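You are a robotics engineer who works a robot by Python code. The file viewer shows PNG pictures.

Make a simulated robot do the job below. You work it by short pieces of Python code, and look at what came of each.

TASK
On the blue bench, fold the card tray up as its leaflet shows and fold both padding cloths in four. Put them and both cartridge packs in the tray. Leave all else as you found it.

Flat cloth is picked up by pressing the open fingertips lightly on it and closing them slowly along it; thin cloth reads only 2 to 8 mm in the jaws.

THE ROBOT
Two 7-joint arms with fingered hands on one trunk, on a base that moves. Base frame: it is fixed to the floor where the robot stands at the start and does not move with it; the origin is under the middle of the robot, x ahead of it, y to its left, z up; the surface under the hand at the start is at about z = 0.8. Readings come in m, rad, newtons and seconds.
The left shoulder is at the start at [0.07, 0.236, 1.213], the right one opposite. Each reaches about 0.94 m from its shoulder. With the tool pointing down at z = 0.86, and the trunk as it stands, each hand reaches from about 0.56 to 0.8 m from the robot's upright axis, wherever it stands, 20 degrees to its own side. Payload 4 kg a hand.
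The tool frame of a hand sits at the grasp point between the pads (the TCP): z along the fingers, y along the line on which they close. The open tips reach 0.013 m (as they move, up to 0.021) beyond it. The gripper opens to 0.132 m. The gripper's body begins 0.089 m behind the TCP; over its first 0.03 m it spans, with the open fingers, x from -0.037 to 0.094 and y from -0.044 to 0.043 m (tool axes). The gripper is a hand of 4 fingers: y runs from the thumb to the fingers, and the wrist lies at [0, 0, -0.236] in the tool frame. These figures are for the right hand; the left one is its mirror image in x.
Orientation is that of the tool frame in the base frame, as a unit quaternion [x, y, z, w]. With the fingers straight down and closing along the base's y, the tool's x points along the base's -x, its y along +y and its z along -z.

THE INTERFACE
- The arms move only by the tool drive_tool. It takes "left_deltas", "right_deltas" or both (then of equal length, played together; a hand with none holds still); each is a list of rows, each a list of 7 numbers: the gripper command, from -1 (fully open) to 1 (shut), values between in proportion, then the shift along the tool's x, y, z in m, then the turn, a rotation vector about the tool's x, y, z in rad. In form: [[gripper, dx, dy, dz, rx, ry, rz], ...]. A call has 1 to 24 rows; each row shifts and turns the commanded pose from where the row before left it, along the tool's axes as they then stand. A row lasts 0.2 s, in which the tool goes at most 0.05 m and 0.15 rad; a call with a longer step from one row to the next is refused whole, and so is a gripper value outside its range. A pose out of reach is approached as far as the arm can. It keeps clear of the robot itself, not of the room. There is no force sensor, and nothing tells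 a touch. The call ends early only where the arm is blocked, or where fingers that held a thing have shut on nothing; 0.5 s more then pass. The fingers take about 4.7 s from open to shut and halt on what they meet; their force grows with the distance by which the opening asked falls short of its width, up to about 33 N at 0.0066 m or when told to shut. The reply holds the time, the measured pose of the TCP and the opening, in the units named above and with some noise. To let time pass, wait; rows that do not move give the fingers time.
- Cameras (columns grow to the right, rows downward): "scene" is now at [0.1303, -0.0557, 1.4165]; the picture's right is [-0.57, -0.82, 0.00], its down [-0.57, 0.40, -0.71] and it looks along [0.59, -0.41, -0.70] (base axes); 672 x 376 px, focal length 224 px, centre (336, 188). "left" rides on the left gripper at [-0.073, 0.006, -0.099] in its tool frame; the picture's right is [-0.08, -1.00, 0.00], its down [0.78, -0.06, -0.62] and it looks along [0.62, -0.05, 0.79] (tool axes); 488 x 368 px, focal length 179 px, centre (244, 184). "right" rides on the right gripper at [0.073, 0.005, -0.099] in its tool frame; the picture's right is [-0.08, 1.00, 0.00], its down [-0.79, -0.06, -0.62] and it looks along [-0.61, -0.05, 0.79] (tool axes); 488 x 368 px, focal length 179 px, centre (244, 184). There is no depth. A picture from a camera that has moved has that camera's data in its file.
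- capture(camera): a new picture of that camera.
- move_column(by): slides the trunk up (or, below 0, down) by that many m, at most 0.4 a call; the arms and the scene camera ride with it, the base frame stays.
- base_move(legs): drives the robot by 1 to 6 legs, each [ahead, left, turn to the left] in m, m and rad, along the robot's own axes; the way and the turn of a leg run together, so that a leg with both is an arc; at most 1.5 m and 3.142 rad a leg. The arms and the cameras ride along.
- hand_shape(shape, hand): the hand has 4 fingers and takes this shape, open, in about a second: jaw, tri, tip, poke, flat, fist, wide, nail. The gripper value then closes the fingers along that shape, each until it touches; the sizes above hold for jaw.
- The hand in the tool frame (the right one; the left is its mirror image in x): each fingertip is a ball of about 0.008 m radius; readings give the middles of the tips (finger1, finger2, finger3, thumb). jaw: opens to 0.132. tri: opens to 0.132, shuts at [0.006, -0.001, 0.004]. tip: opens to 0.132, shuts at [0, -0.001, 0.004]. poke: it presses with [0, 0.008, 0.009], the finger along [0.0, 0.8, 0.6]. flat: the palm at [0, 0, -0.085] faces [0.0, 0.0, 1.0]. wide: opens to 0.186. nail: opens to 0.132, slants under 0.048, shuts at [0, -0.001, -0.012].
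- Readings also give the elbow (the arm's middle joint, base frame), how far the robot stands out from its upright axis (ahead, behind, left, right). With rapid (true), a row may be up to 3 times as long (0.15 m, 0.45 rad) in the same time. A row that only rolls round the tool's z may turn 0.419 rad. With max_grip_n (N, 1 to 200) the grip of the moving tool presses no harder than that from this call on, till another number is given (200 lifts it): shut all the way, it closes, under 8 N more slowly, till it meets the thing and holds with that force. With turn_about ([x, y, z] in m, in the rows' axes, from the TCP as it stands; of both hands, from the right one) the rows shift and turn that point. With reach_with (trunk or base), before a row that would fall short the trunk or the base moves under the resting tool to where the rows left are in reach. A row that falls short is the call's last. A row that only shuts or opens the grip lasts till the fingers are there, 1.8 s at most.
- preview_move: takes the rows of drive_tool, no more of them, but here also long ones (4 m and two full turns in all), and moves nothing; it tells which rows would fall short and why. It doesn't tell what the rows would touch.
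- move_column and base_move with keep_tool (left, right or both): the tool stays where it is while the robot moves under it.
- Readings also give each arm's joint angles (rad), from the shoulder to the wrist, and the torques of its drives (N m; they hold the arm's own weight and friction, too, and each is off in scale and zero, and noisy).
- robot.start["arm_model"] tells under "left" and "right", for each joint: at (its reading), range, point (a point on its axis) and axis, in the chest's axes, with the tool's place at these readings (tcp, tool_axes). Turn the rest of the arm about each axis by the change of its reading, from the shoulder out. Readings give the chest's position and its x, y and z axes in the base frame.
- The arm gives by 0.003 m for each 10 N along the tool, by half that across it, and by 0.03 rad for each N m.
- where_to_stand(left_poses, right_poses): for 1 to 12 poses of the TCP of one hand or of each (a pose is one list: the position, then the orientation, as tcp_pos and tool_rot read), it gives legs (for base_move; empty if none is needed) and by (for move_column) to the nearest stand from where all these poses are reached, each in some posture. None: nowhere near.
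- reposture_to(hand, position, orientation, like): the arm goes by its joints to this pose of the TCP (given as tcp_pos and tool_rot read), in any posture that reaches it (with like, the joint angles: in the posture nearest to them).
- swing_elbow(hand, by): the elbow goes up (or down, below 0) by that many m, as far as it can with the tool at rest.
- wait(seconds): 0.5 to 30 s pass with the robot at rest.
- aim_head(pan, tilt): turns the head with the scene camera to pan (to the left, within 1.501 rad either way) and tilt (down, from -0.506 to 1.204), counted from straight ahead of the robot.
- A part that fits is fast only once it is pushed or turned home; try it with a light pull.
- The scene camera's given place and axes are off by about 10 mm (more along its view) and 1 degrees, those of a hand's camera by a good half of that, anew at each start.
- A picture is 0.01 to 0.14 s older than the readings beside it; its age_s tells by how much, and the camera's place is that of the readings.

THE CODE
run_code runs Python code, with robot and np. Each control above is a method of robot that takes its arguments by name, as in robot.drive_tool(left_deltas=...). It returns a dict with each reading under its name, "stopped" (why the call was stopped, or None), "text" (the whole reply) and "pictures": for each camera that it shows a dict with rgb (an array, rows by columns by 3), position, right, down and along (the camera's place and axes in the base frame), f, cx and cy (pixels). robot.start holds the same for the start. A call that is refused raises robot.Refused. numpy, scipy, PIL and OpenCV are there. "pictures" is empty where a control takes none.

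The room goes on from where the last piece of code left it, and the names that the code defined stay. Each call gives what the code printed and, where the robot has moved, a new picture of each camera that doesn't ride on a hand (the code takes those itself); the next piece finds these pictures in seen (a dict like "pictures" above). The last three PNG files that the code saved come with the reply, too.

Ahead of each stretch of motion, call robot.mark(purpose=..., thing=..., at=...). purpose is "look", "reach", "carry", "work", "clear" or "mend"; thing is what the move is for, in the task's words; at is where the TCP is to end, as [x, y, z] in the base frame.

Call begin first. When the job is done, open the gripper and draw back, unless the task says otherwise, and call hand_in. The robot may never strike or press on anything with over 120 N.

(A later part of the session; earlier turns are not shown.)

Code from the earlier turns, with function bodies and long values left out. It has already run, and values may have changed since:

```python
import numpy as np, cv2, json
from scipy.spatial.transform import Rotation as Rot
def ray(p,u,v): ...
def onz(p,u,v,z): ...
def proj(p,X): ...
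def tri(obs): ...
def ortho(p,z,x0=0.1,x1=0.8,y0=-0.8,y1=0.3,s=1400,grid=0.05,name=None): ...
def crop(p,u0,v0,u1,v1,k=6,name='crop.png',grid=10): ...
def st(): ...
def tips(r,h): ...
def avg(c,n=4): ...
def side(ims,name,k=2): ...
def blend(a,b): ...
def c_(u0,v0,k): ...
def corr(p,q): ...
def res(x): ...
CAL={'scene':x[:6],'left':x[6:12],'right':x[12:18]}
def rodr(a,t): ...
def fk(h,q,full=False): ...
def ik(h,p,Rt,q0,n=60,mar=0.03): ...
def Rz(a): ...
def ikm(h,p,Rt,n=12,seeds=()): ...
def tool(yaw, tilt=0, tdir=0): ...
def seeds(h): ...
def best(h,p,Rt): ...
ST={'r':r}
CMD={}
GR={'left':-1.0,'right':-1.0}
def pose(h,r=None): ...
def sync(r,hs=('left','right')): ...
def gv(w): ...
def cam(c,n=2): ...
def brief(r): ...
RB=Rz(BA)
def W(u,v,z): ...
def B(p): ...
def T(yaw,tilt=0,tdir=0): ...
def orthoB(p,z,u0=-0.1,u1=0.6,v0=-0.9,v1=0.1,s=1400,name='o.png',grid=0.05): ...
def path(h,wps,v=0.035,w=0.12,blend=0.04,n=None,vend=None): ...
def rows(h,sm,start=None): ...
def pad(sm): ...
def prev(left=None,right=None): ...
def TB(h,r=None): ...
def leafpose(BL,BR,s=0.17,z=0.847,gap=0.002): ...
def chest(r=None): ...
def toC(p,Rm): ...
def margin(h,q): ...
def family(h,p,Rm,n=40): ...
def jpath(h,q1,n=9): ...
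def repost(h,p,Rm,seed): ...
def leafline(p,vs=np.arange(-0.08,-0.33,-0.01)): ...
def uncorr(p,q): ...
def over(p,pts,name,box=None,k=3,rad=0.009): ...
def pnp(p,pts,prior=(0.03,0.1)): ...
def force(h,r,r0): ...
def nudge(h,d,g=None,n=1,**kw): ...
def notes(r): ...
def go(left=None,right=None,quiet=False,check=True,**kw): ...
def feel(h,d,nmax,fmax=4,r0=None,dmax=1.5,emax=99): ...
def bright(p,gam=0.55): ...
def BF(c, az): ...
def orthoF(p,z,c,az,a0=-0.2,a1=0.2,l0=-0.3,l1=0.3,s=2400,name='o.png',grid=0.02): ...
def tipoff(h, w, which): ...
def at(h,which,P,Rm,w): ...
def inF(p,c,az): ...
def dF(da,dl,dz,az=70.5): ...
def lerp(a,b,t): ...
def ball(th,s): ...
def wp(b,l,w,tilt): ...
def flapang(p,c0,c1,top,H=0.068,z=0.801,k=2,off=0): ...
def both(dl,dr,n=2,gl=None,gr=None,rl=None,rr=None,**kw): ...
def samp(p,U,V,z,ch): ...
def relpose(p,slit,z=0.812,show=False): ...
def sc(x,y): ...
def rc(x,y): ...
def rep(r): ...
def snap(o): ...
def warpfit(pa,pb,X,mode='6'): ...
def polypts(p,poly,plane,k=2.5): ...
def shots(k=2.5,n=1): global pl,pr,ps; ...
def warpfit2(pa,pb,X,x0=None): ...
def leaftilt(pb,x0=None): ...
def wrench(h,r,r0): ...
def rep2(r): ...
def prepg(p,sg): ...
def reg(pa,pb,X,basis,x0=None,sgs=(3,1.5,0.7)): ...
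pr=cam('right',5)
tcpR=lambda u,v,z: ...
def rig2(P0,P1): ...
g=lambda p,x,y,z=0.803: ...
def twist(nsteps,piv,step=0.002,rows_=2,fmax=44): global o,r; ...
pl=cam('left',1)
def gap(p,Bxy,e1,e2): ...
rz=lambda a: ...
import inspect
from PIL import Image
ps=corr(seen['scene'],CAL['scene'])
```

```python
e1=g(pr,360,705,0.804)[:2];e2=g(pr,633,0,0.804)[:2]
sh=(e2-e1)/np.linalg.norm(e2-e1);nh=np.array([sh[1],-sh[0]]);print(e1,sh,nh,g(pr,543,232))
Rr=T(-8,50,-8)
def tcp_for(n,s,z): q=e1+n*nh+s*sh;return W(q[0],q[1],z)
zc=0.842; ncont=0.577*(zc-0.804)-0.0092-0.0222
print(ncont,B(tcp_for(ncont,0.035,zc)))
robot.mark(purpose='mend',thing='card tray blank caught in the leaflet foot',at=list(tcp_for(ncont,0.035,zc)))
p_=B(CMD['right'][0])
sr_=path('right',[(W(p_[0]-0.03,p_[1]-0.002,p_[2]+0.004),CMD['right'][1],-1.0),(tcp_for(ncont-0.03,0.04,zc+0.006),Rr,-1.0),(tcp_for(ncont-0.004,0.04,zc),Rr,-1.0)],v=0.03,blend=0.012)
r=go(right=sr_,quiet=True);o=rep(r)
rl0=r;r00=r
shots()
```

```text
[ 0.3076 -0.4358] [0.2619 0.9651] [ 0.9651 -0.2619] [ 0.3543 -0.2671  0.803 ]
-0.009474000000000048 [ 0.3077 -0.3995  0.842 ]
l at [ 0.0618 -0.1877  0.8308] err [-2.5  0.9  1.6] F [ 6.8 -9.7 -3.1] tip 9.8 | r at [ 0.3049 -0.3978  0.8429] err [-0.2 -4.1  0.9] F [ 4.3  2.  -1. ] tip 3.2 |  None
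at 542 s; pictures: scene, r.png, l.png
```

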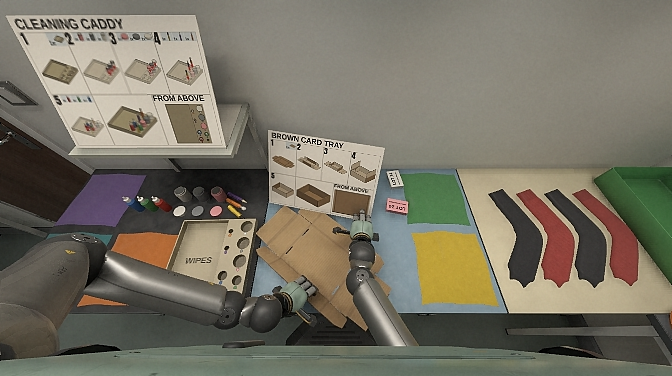

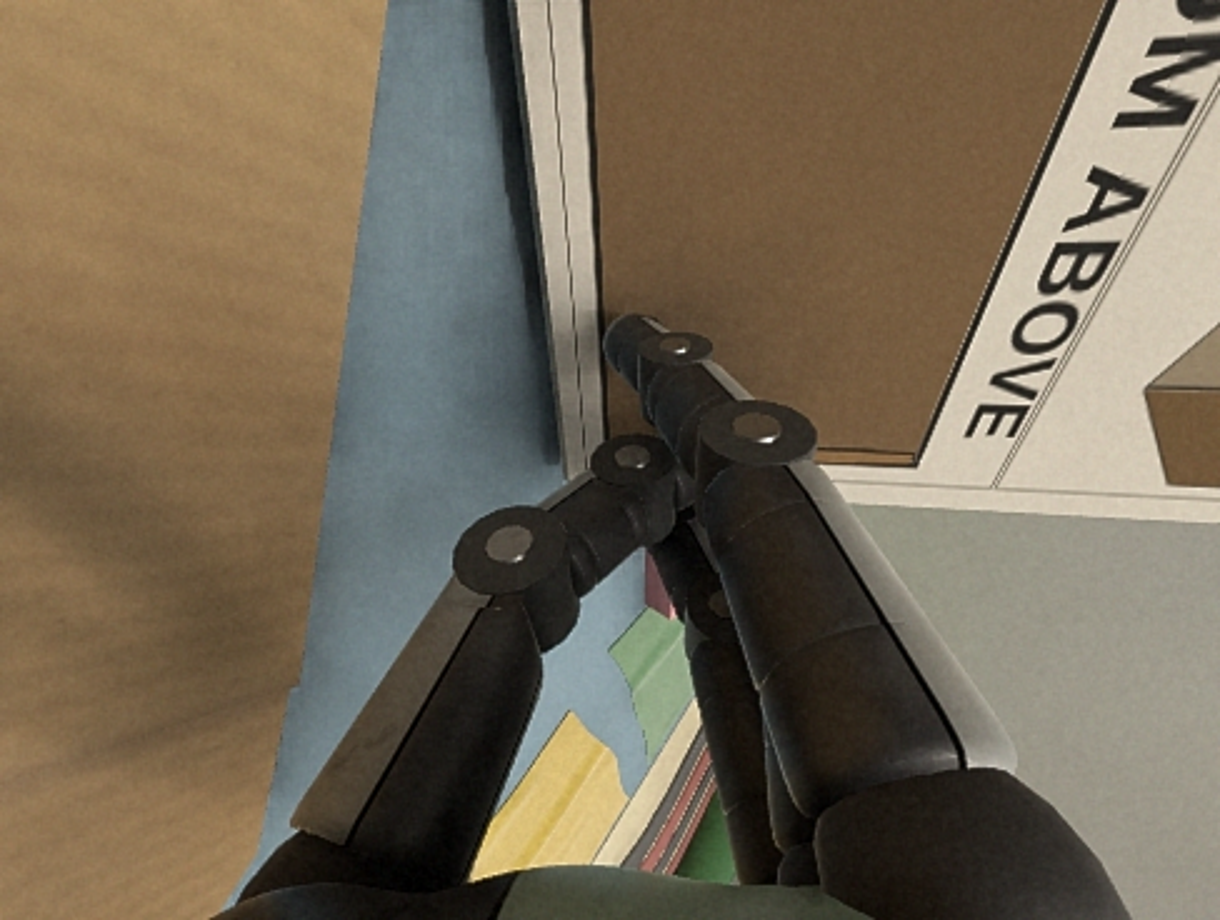

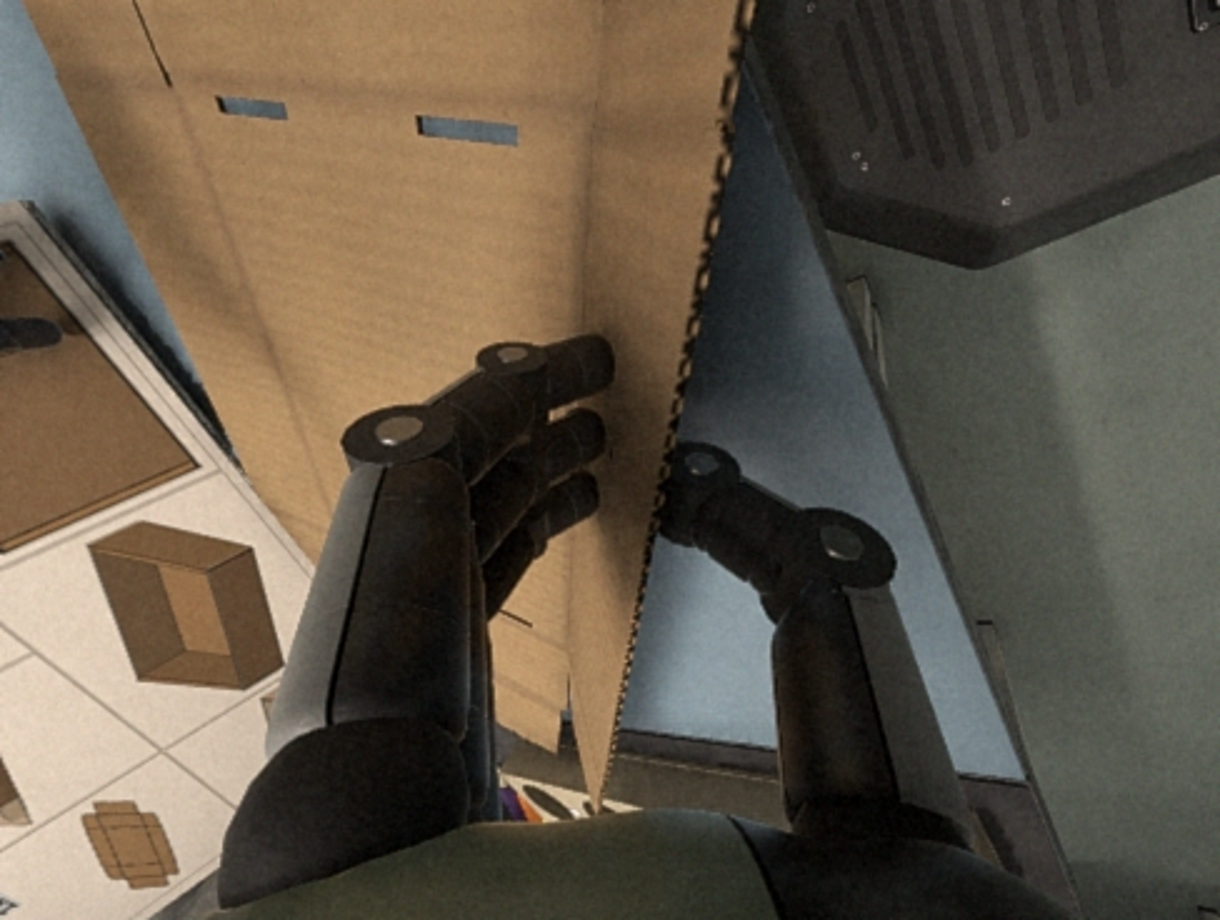

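```python
robot.mark(purpose='mend',thing='card tray blank caught in the leaflet foot',at=list(W(0.03,-0.165,0.827)))
r=both([0,0,-0.002],[0.016,0.007,-0.002],n=2);o=rep(r)
d=np.array([0.80,-0.60,0])
r=both(-0.012*d,0.014*d+[0,0,-0.002],n=2);o=rep(r)
for i in range(5):
    r=both(-0.005*d,0.003*d,n=1);o=rep(r)
    eL=np.linalg.norm(pose('left',r)[0]-CMD['left'][0]);eR=np.linalg.norm(pose('right',r)[0]-CMD['right'][0])
    if eL>0.021 or eR>0.022:break
shots()
```

```text
l at [ 0.0654 -0.1894  0.8282] err [ 1.1 -0.8  1. ] F [ 5.9 -4.1 -5. ] tip 1.4 | r at [ 0.3193 -0.3908  0.8423] err [-1.8 -4.1  2.3] F [-4.3  0.1  4.2] tip 1.9 |  None
l at [ 0.064  -0.1858  0.8287] err [ 9.3 -4.4  1.5] F [ 19.8 -12.4  -9.2] tip 2.4 | r at [ 0.3232 -0.3913  0.8449] err [-9.1  3.7  6.9] F [-23.4  11.6  18.4] tip 4.5 |  None
l at [ 0.0626 -0.1835  0.8286] err [12.  -5.1  1.4] F [ 23.4 -13.8  -9.2] tip 3.5 | r at [ 0.325  -0.3937  0.8449] err [-9.7  3.2  6.9] F [-24.8  10.7  18. ] tip 9.0 |  None
l at [ 0.0602 -0.1812  0.8284] err [13.6 -5.9  1.2] F [ 25.7 -15.9  -9.8] tip 5.5 | r at [ 0.3262 -0.3937  0.8441] err [-10.9   5.    6.1] F [-25.8  13.5  15.7] tip 11.4 |  None
l at [ 0.0572 -0.1791  0.829 ] err [14.6 -6.7  1.8] F [ 27.4 -17.2  -9.9] tip 7.1 | r at [ 0.3278 -0.3933  0.8458] err [-11.7   7.1   7.8] F [-29.7  16.1  20.2] tip 11.4 |  None
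l at [ 0.0526 -0.1763  0.8293] err [14.  -6.9  2.1] F [ 28.1 -18.4 -10.7] tip 8.3 | r at [ 0.3282 -0.3935  0.8463] err [-13.7   8.8   8.3] F [-32.6  17.4  20.4] tip 10.8 |  None
l at [ 0.0492 -0.1735  0.83  ] err [14.6 -7.1  2.8] F [ 29.  -19.6 -10.6] tip 8.3 | r at [ 0.3292 -0.3935  0.8467] err [-15.1  10.6   8.7] F [-32.7  20.2  19.6] tip 12.2 |  None
at 547 s; pictures: scene, r.png, l.png
```

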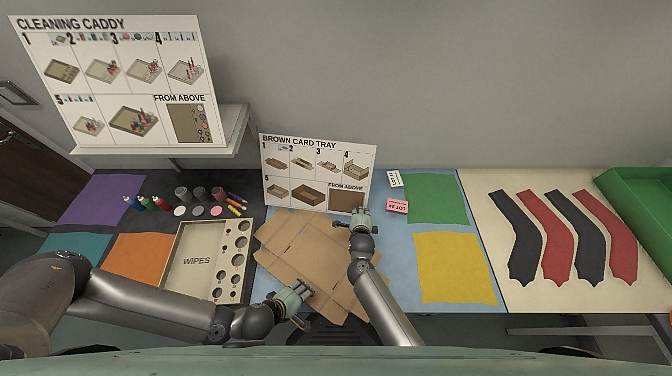

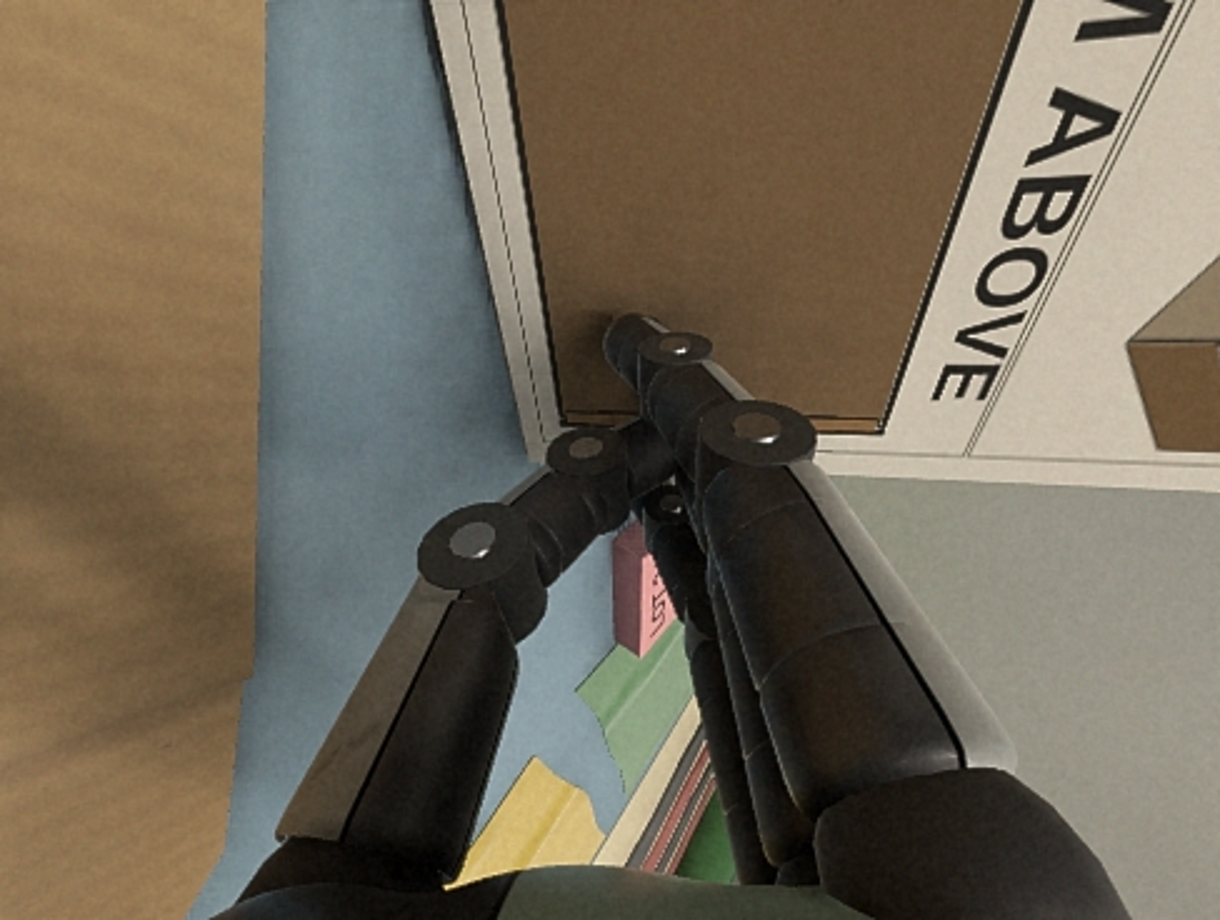

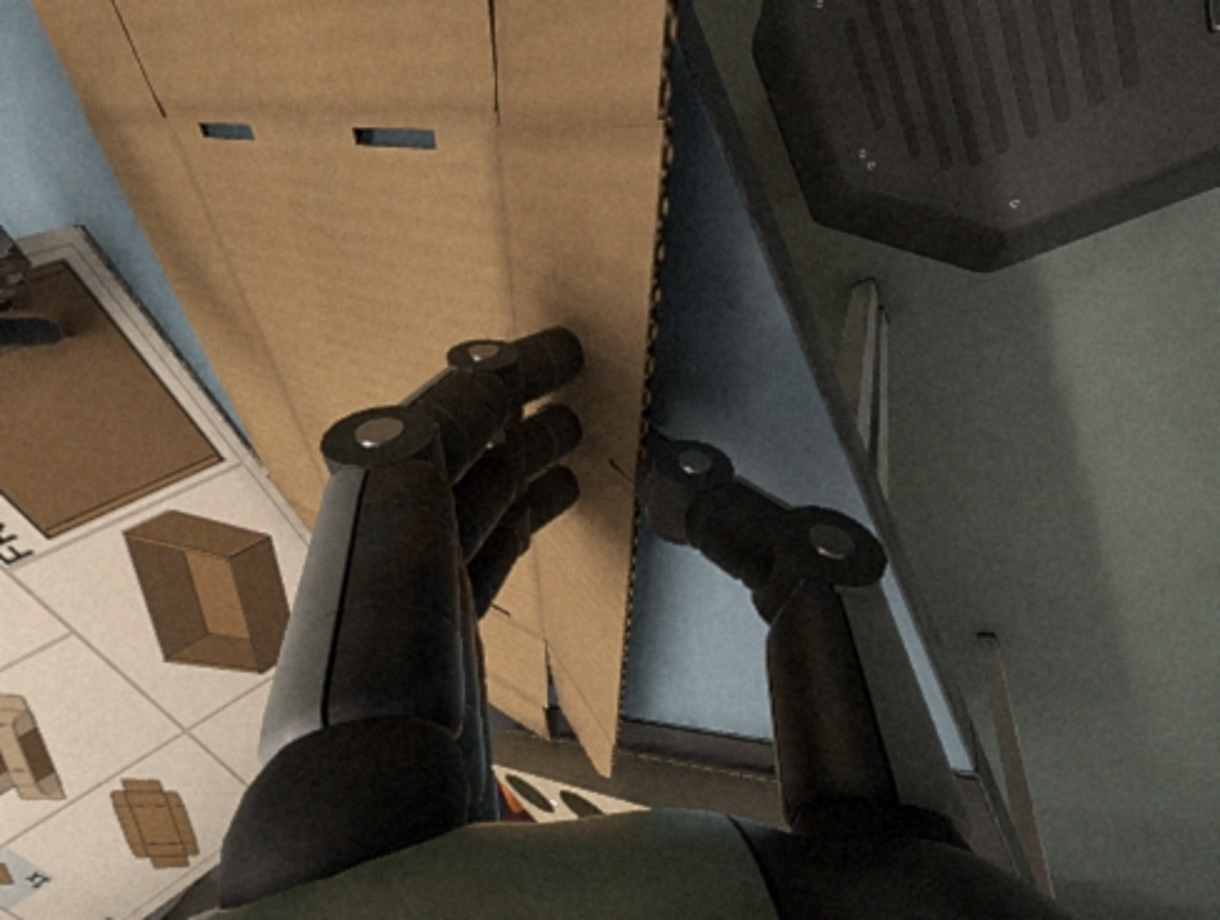

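```python
ps=corr(seen['scene'],CAL['scene'])
orthoB(ps,0.805,-0.05,0.6,-0.65,0.08,1500,'o.png')
orthoB(pl,0.807,0.0,0.5,-0.55,0.0,1800,'o2.png')
Image.fromarray(seen['scene']['rgb']).crop((245,180,375,260)).resize((1560,960),Image.LANCZOS).save('c.png')
```

```text
at 547 s; pictures: o.png, o2.png, c.png
```

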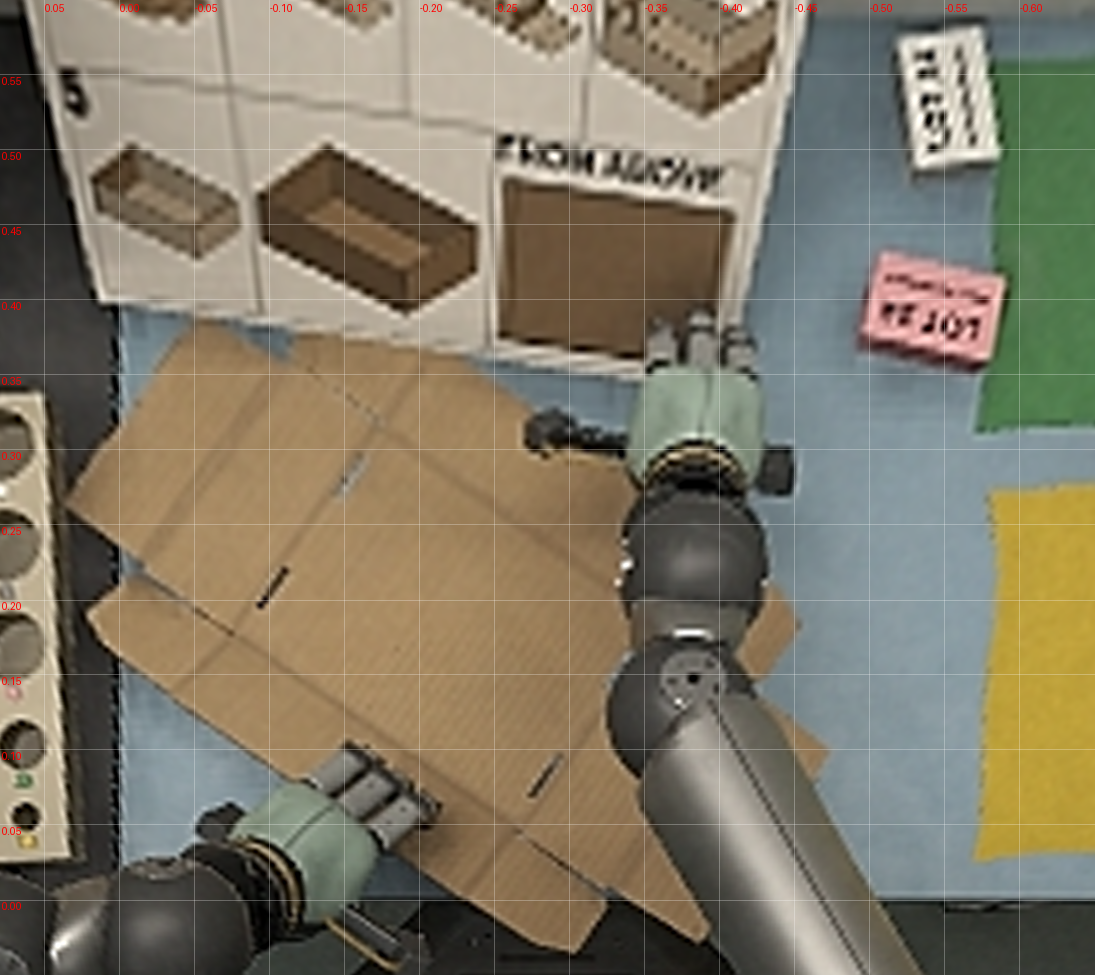

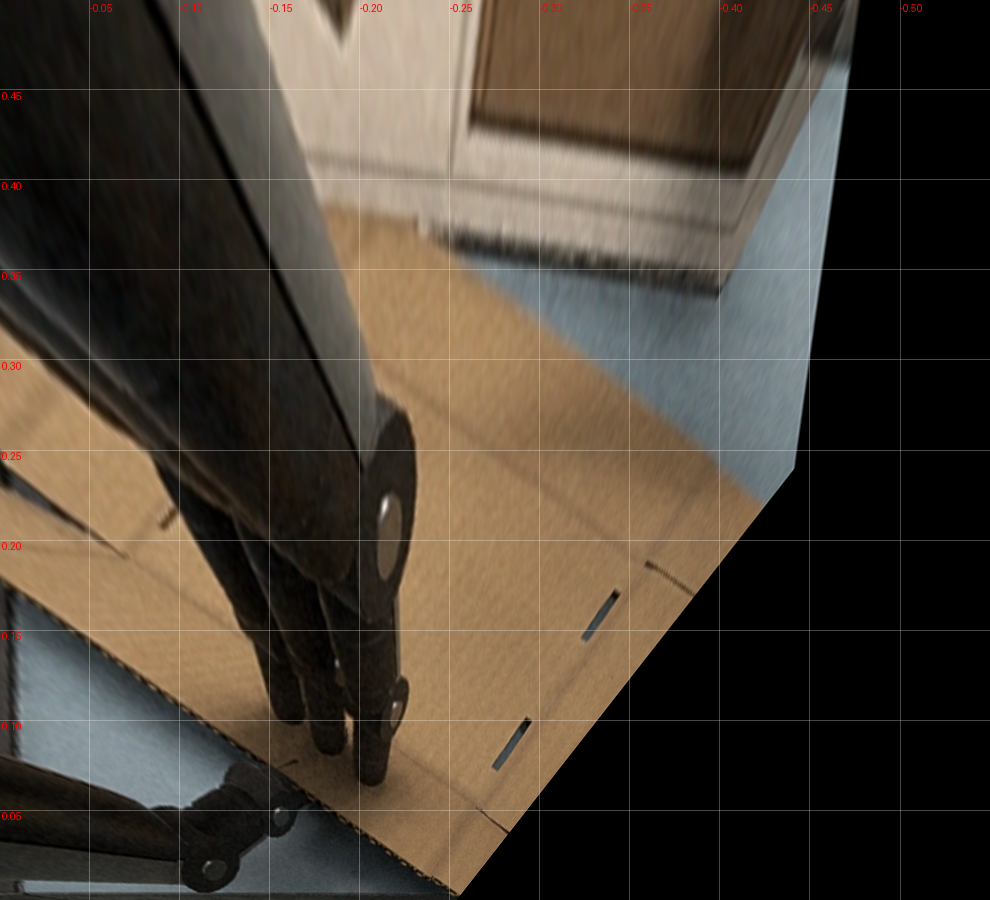

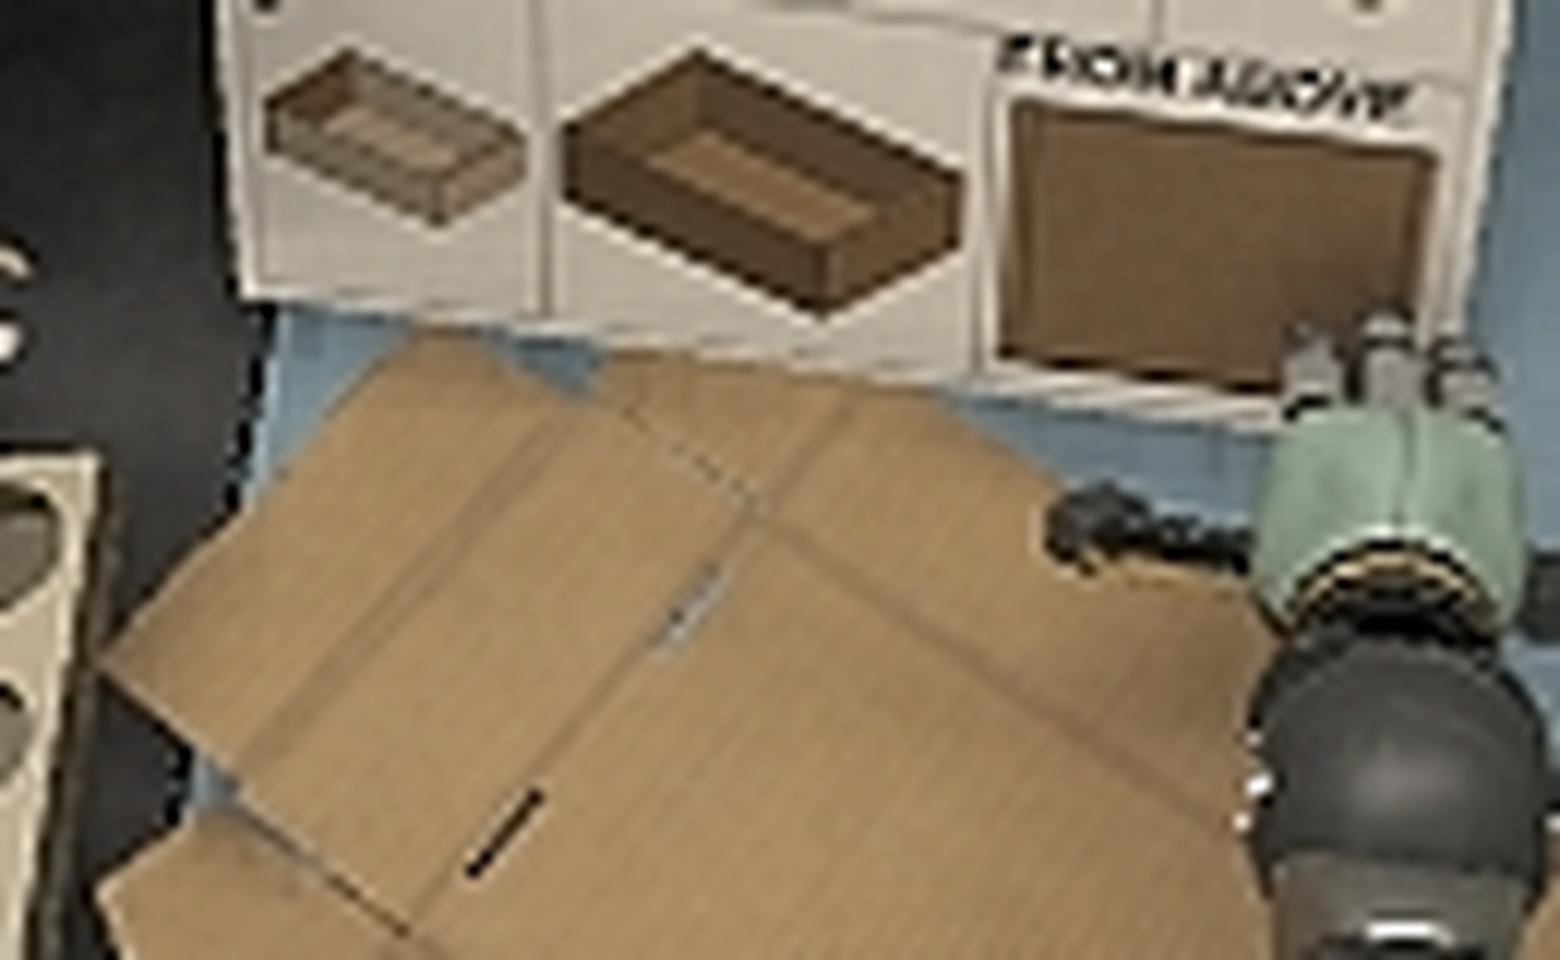

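```python
robot.mark(purpose='mend',thing='card tray blank caught in the leaflet foot',at=list(W(0.175,-0.465,0.88)))
pLm,RLm=pose('left',ST['r']);pLm=B(pLm)
Fb=BF((0.183,-0.218),53.5)
ah=RB@np.array([np.sin(np.radians(53.5)),-np.cos(np.radians(53.5)),0]);lh=RB@np.array([np.cos(np.radians(53.5)),np.sin(np.radians(53.5)),0])
piv=Fb(0,0.114,0.808)
def rollabout(p,Rm,piv,ax,deg):
    Q=Rot.from_rotvec(ax*np.radians(deg)).as_matrix();return piv+Q@(p-piv),Q@Rm
pa=W(pLm[0]+0.005,pLm[1]-0.003,0.829)
pb,Rb=rollabout(pa,CMD['left'][1],piv,-ah,5.5);print(B(pa),B(pb))
pb=pb+RB@np.array([0,-0.03,0])
sl_=path('left',[(pa,CMD['left'][1],1.0)],n=3)
sl_=sl_+[sl_[-1]]*4
keep=CMD['left'];CMD['left']=(pa,keep[1]);sl_+=path('left',[(pb,Rb,1.0)],n=6);CMD['left']=keep
p_=B(pose('right',ST['r'])[0])
sr_=path('right',[(W(p_[0]-0.01,p_[1],p_[2]+0.004),CMD['right'][1],-1.0),(W(0.27,-0.42,0.885),T(10,35,5),-1.0),(W(0.175,-0.465,0.89),T(53,0,0),-1.0)],v=0.025,w=0.13,blend=0.02)
print(len(sl_),len(sr_))
r=go(left=sl_,right=sr_,quiet=True,check=False);o=rep(r)
r=robot.hand_shape(shape='jaw',hand='right');ST['r']=r;GR['right']=-1.0
shots()
```

```text
[ 0.0542 -0.1765  0.829 ] [ 0.0558 -0.1743  0.844 ]
13 14
l at [ 0.0499 -0.2011  0.8428] err [-5.9  3.2 -1.2] F [-3.6  2.  -8.1] tip 5.6 | r at [ 0.176  -0.4692  0.89  ] err [ 1.  -4.2  0. ] F [ 3.7  1.4 -5. ] tip 2.7 |  None
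at 551 s; pictures: scene, r.png, l.png
```

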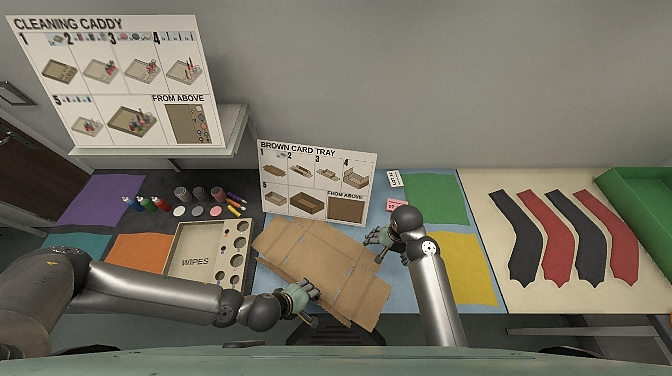

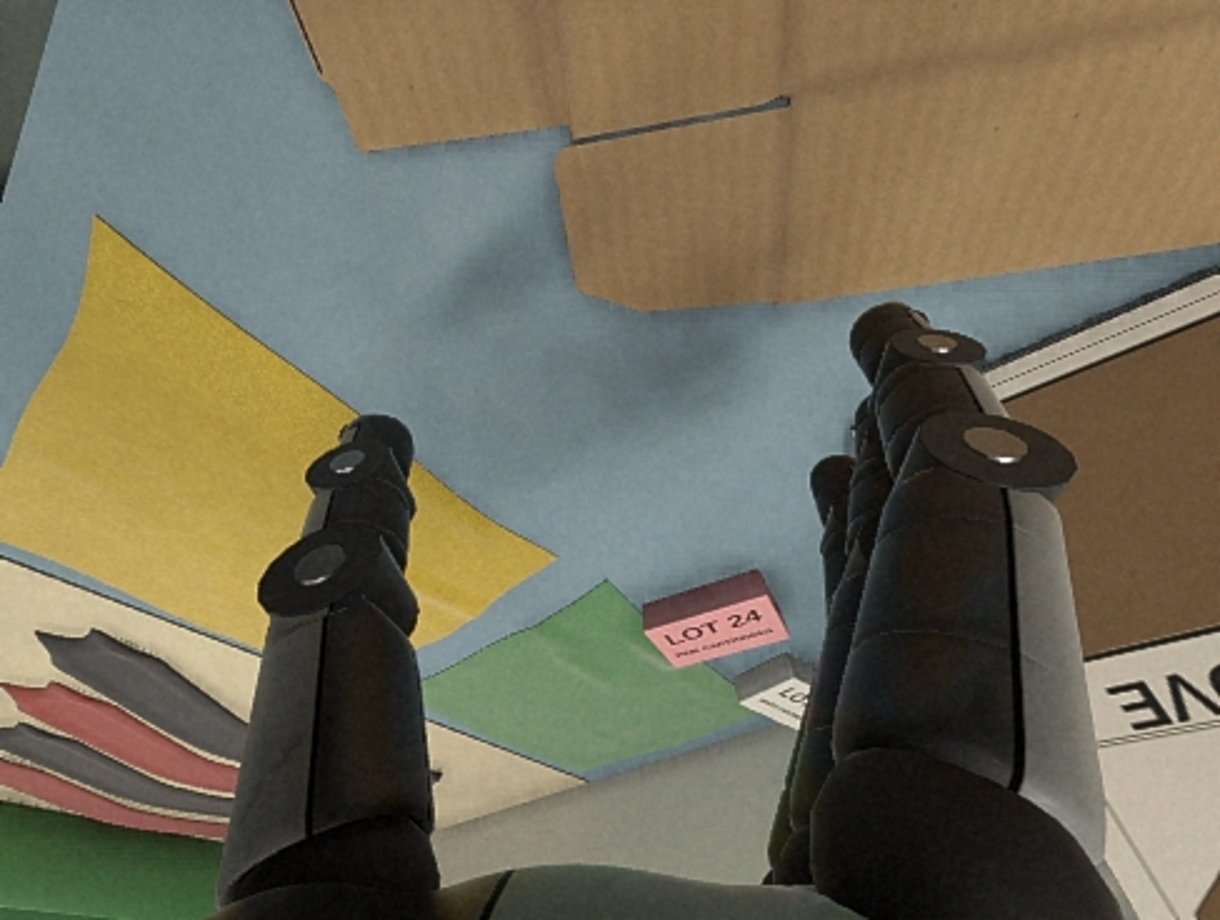

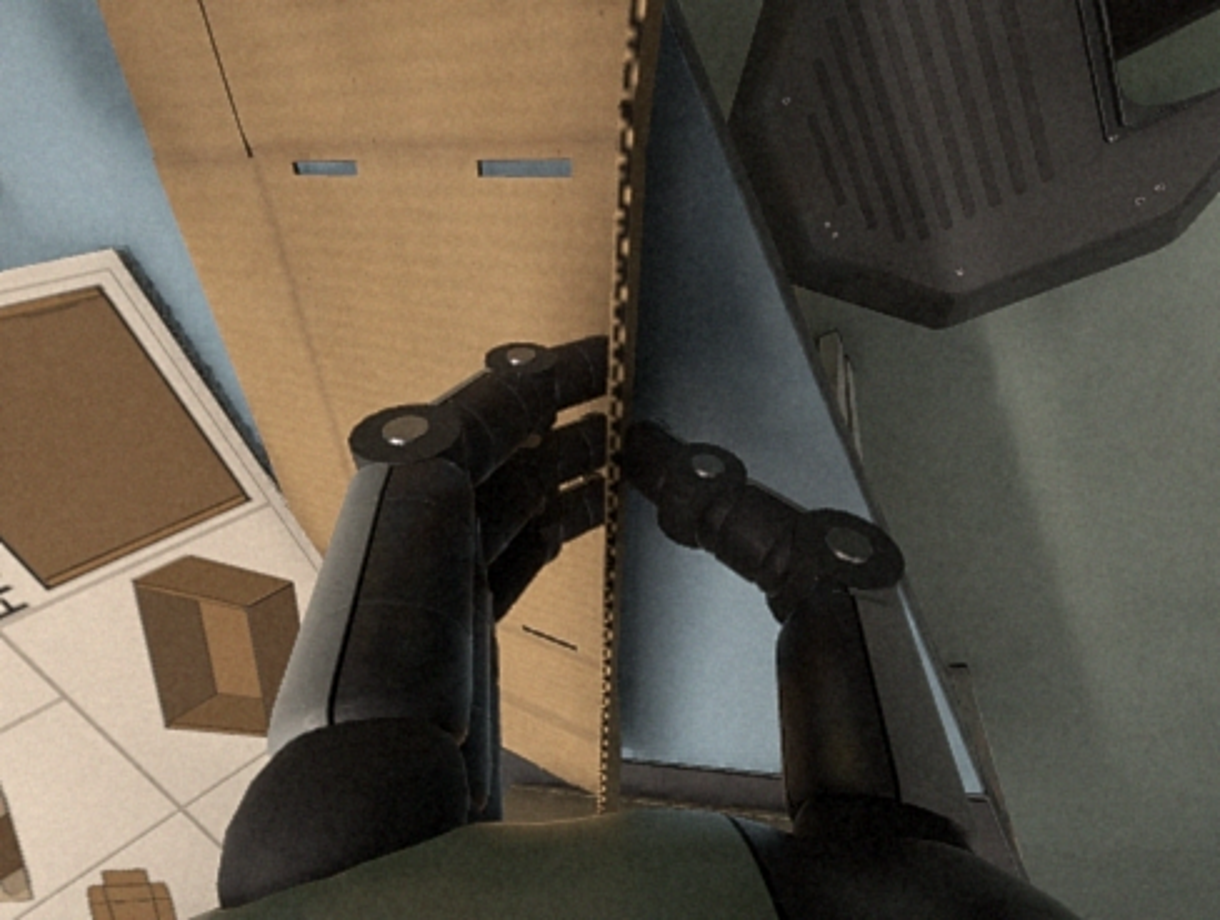

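```python
ps=corr(seen['scene'],CAL['scene'])
orthoB(ps,0.805,-0.05,0.6,-0.65,0.08,1500,'o.png')
for z in (0.803,0.813,0.823):
    print(z,'notch',g(pr,788,102,z),'junction',g(pr,778,303,z),'tip in',g(pr,556,155,z),'tip out',g(pr,578,290,z),'flap corner',g(pr,368,150,z))
    print('   left: notch',g(pl,250,155,z+0.006),'junction',g(pl,157,160,z+0.006))
for z in (0.803,0.813,0.823):
    a=g(pr,788,102,z);b=g(pr,778,303,z);c=g(pr,570,143,z);print(np.linalg.norm(a-b),np.linalg.norm(a-c))
```

```text
0.803 notch [ 0.1628 -0.3764  0.803 ] junction [ 0.2177 -0.4118  0.803 ] tip in [ 0.1215 -0.4407  0.803 ] tip out [ 0.1582 -0.4677  0.803 ] flap corner [ 0.0769 -0.4862  0.803 ]
   left: notch [ 0.1609 -0.3597  0.809 ] junction [ 0.2173 -0.3943  0.809 ]
0.813 notch [ 0.1606 -0.3785  0.813 ] junction [ 0.2126 -0.4119  0.813 ] tip in [ 0.1217 -0.4393  0.813 ] tip out [ 0.1563 -0.4649  0.813 ] flap corner [ 0.0794 -0.4823  0.813 ]
   left: notch [ 0.1479 -0.3504  0.819 ] junction [ 0.2002 -0.3824  0.819 ]
0.823 notch [ 0.1585 -0.3806  0.823 ] junction [ 0.2074 -0.4121  0.823 ] tip in [ 0.1218 -0.4379  0.823 ] tip out [ 0.1544 -0.462   0.823 ] flap corner [ 0.082  -0.4784  0.823 ]
   left: notch [ 0.1349 -0.341   0.829 ] junction [ 0.183  -0.3706  0.829 ]
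0.0652768013020804 0.07090593570733311
0.06171716482211953 0.06703933455110364
0.05815752834215851 0.06317273339487403
at 551 s; pictures: o.png
```

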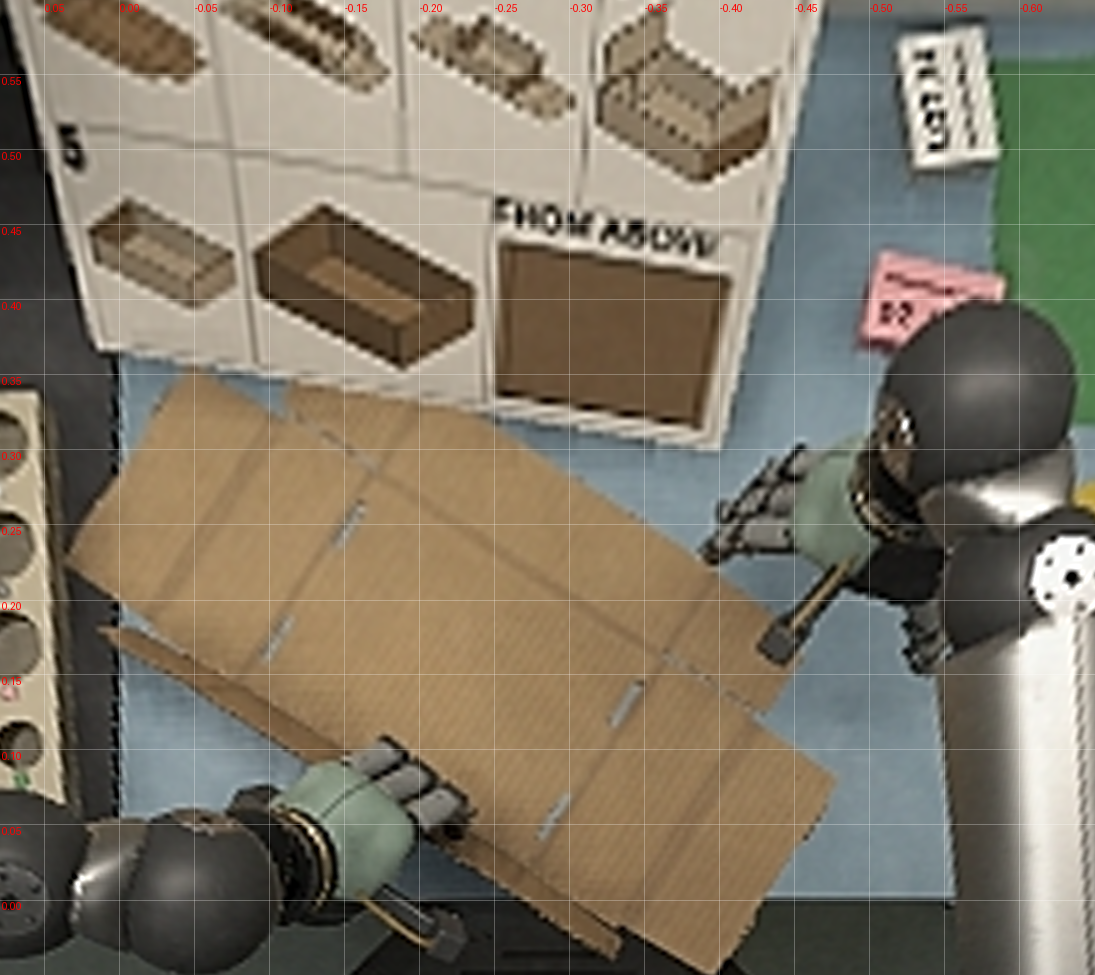

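```python
az=57.0
ah=RB@np.array([np.sin(np.radians(az)),-np.cos(np.radians(az)),0]);lh=RB@np.array([np.cos(np.radians(az)),np.sin(np.radians(az)),0])
piv=W(0.148,-0.08,0.808)
pa,Ra=CMD['left'];pa=pa+RB@np.array([-0.003,0.0015,0])
pb,Rb=rollabout(pa,Ra,piv,-ah,10);print(B(pa),B(pb))
robot.mark(purpose='mend',thing='card tray blank caught in the leaflet foot',at=list(pb))
# right hand goes to its place above the ear meanwhile
cR=np.array([0.1925,-0.3955])   # middle of the ear's crease, right-hand frame
l2=np.array([np.cos(np.radians(az)),np.sin(np.radians(az))])
q=cR-0.055*l2
r=go(left=path('left',[(pb,Rb,1.0)],n=5),right=path('right',[(W(q[0],q[1],0.885),T(az,0,0),-1.0)],n=5),quiet=True,check=False);o=rep(r)
shots()
```

```text
[ 0.0528 -0.2028  0.844 ] [ 0.0575 -0.1956  0.8703]
l at [ 0.0517 -0.1925  0.8692] err [-5.8  3.1 -1.1] F [ -3.7   1.8 -10. ] tip 5.1 | r at [ 0.1645 -0.4448  0.8845] err [ 1.9 -3.2 -0.5] F [ 4.2  0.4 -4.6] tip 100.0 |  None
at 553 s; pictures: scene, r.png, l.png
```

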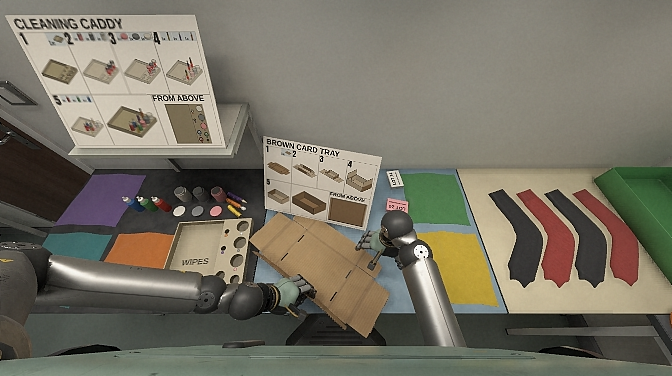

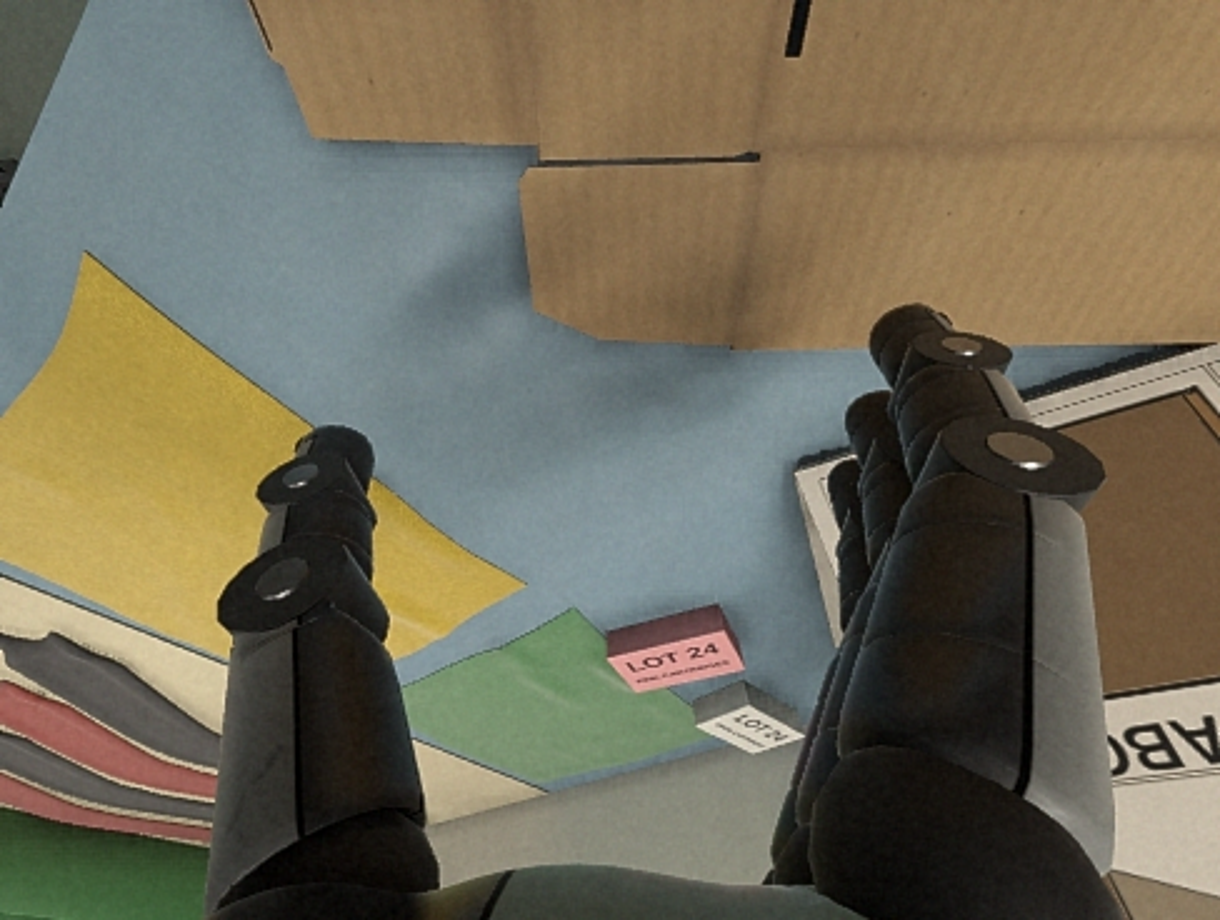

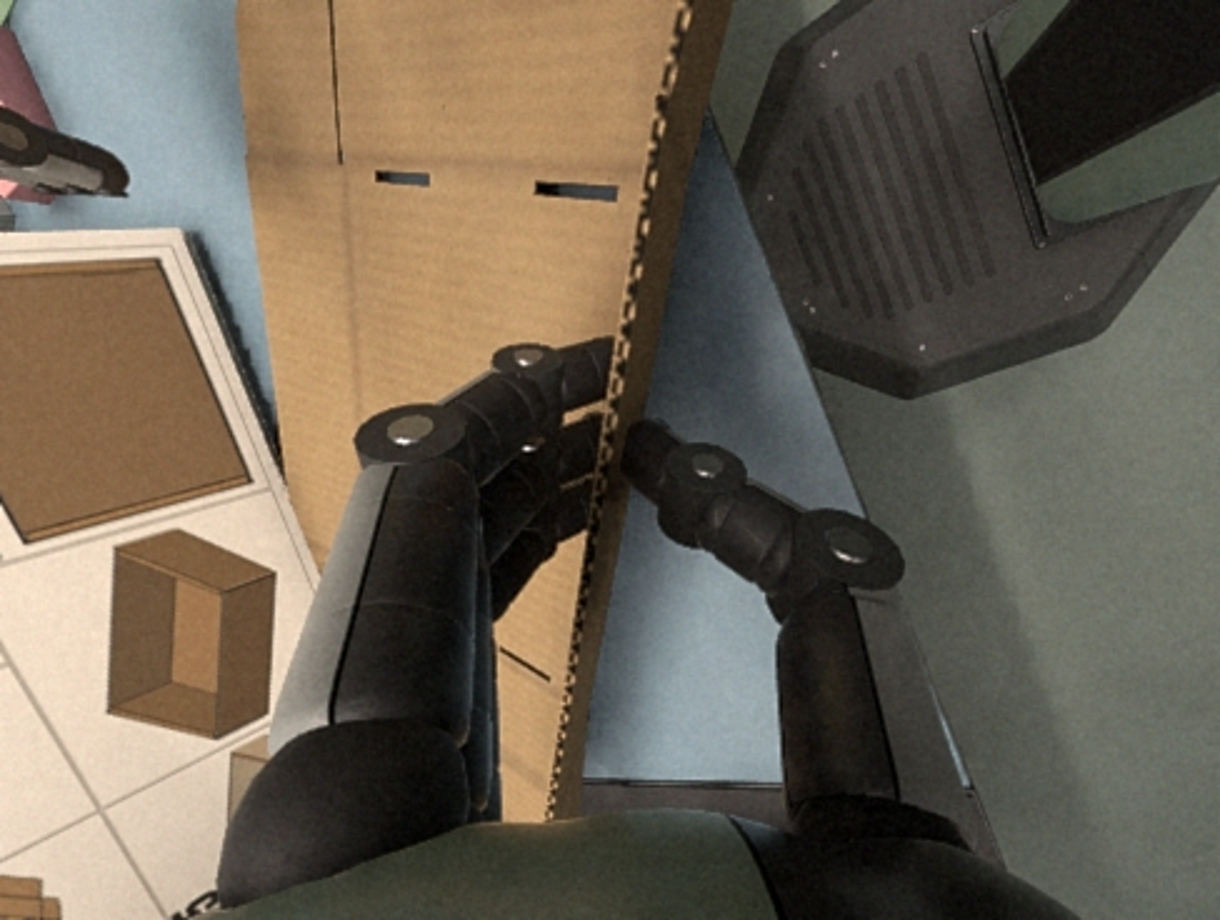

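```python
ps=corr(seen['scene'],CAL['scene'])
orthoB(ps,0.805,-0.05,0.6,-0.65,0.08,1500,'o.png')
def shiftcam(p,d):
    q=dict(p);q['position']=p['position']+RB@np.array(d);return q
plR=shiftcam(pl,[0.001,-0.0172,-0.006])   # left camera in the right hand's frame
for nm,a,b in (('notch',(758,157),(340,163)),('junction',(732,349),(246,157)),('slot far end',(793,56),(377,178))):
    X,res=tri([(pr,a[0]/2.5,a[1]/2.5),(plR,b[0]/2.5,b[1]/2.5)]);print(nm,np.round(B(X),4),res)
for z in (0.803,0.808,0.813):
    print(z,'tip in',g(pr,521,180,z),'tip out',g(pr,534,310,z),'flap corner',g(pr,312,138,z))
```

```text
notch [ 0.1488 -0.3697  0.8119] [array([1. , 0.4]), array([ 0.3, -0.8])]
junction [ 0.2019 -0.408   0.8107] [array([1.6, 0.7]), array([ 0.6, -1.3])]
slot far end [ 0.1329 -0.3519  0.8136] [array([0.2, 0.1]), array([ 0.1, -0.2])]
0.803 tip in [ 0.105  -0.4342  0.803 ] tip out [ 0.1394 -0.4629  0.803 ] flap corner [ 0.0536 -0.4785  0.803 ]
0.808 tip in [ 0.1051 -0.4331  0.808 ] tip out [ 0.1386 -0.461   0.808 ] flap corner [ 0.0551 -0.4761  0.808 ]
0.813 tip in [ 0.1052 -0.4319  0.813 ] tip out [ 0.1377 -0.4591  0.813 ] flap corner [ 0.0567 -0.4738  0.813 ]
at 553 s; pictures: o.png
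```

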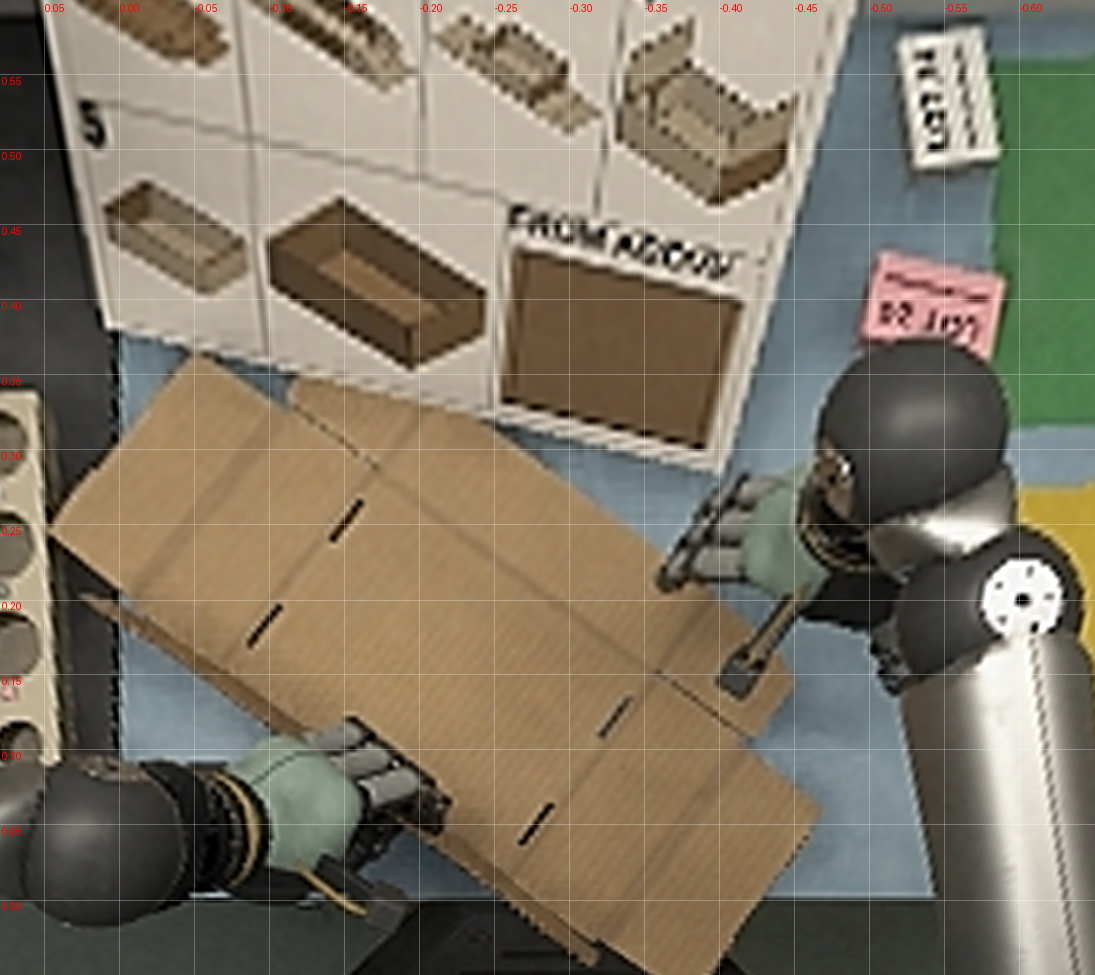

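```python
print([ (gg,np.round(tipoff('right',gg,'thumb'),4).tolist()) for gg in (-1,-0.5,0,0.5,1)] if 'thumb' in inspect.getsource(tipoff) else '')
```

```text
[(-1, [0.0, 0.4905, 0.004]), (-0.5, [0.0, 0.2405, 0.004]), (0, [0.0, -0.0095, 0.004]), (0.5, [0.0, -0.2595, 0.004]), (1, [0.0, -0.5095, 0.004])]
at 553 s; pictures: none, as the robot has not moved
```

```python
def tip2(h,w,which):
    t=tipoff(h,w,which).copy();t[2]+=0.008*max(0,1-((w-0.066)/0.066)**2);return t
def at2(h,which,P,Rm,w): return (np.array(P)-Rm@tip2(h,w,which),Rm,gv(w))
az=54.4;l2=np.array([np.cos(np.radians(az)),np.sin(np.radians(az))]);a2=np.array([l2[1],-l2[0]])
cE=np.array([0.149,-0.370])+0.026*a2
E=lambda l,z,a=0:W(*(cE+l*l2+a*a2),z)
robot.mark(purpose='mend',thing='card tray blank, far-right ear',at=list(E(0,0.83)))
Rs=T(az,8,az)
sr_=path('right',[at2('right','thumb',E(-0.10,0.83),Rs,0.13),at2('right','thumb',E(-0.097,0.8095),Rs,0.125),at2('right','thumb',E(-0.055,0.8095),Rs,0.10)],v=0.02,blend=0.006)
pa,Ra=CMD['left']
sl_=path('left',[(pa+RB@np.array([0.001,-0.001,0.022]),Ra,1.0)],n=4)
r=go(left=sl_,right=sr_,quiet=True,check=False);o=rep(r);print(r['right_fingertips'])
shots()
```

```text
l at [ 0.0537 -0.1945  0.8905] err [-4.9  2.1 -1.8] F [ -3.8   2.9 -10.5] tip 7.4 | r at [ 0.1733 -0.3867  0.8272] err [ 1.6 -3.6 -0.4] F [ 4.5  0.4 -4.8] tip 85.3 |  None
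[[0.0238, 0.0573, 0.0058], [-0.0003, 0.0583, 0.0062], [-0.0232, 0.0568, 0.0048], [-0.0002, -0.0617, 0.0033]]
at 556 s; pictures: scene, r.png, l.png
```

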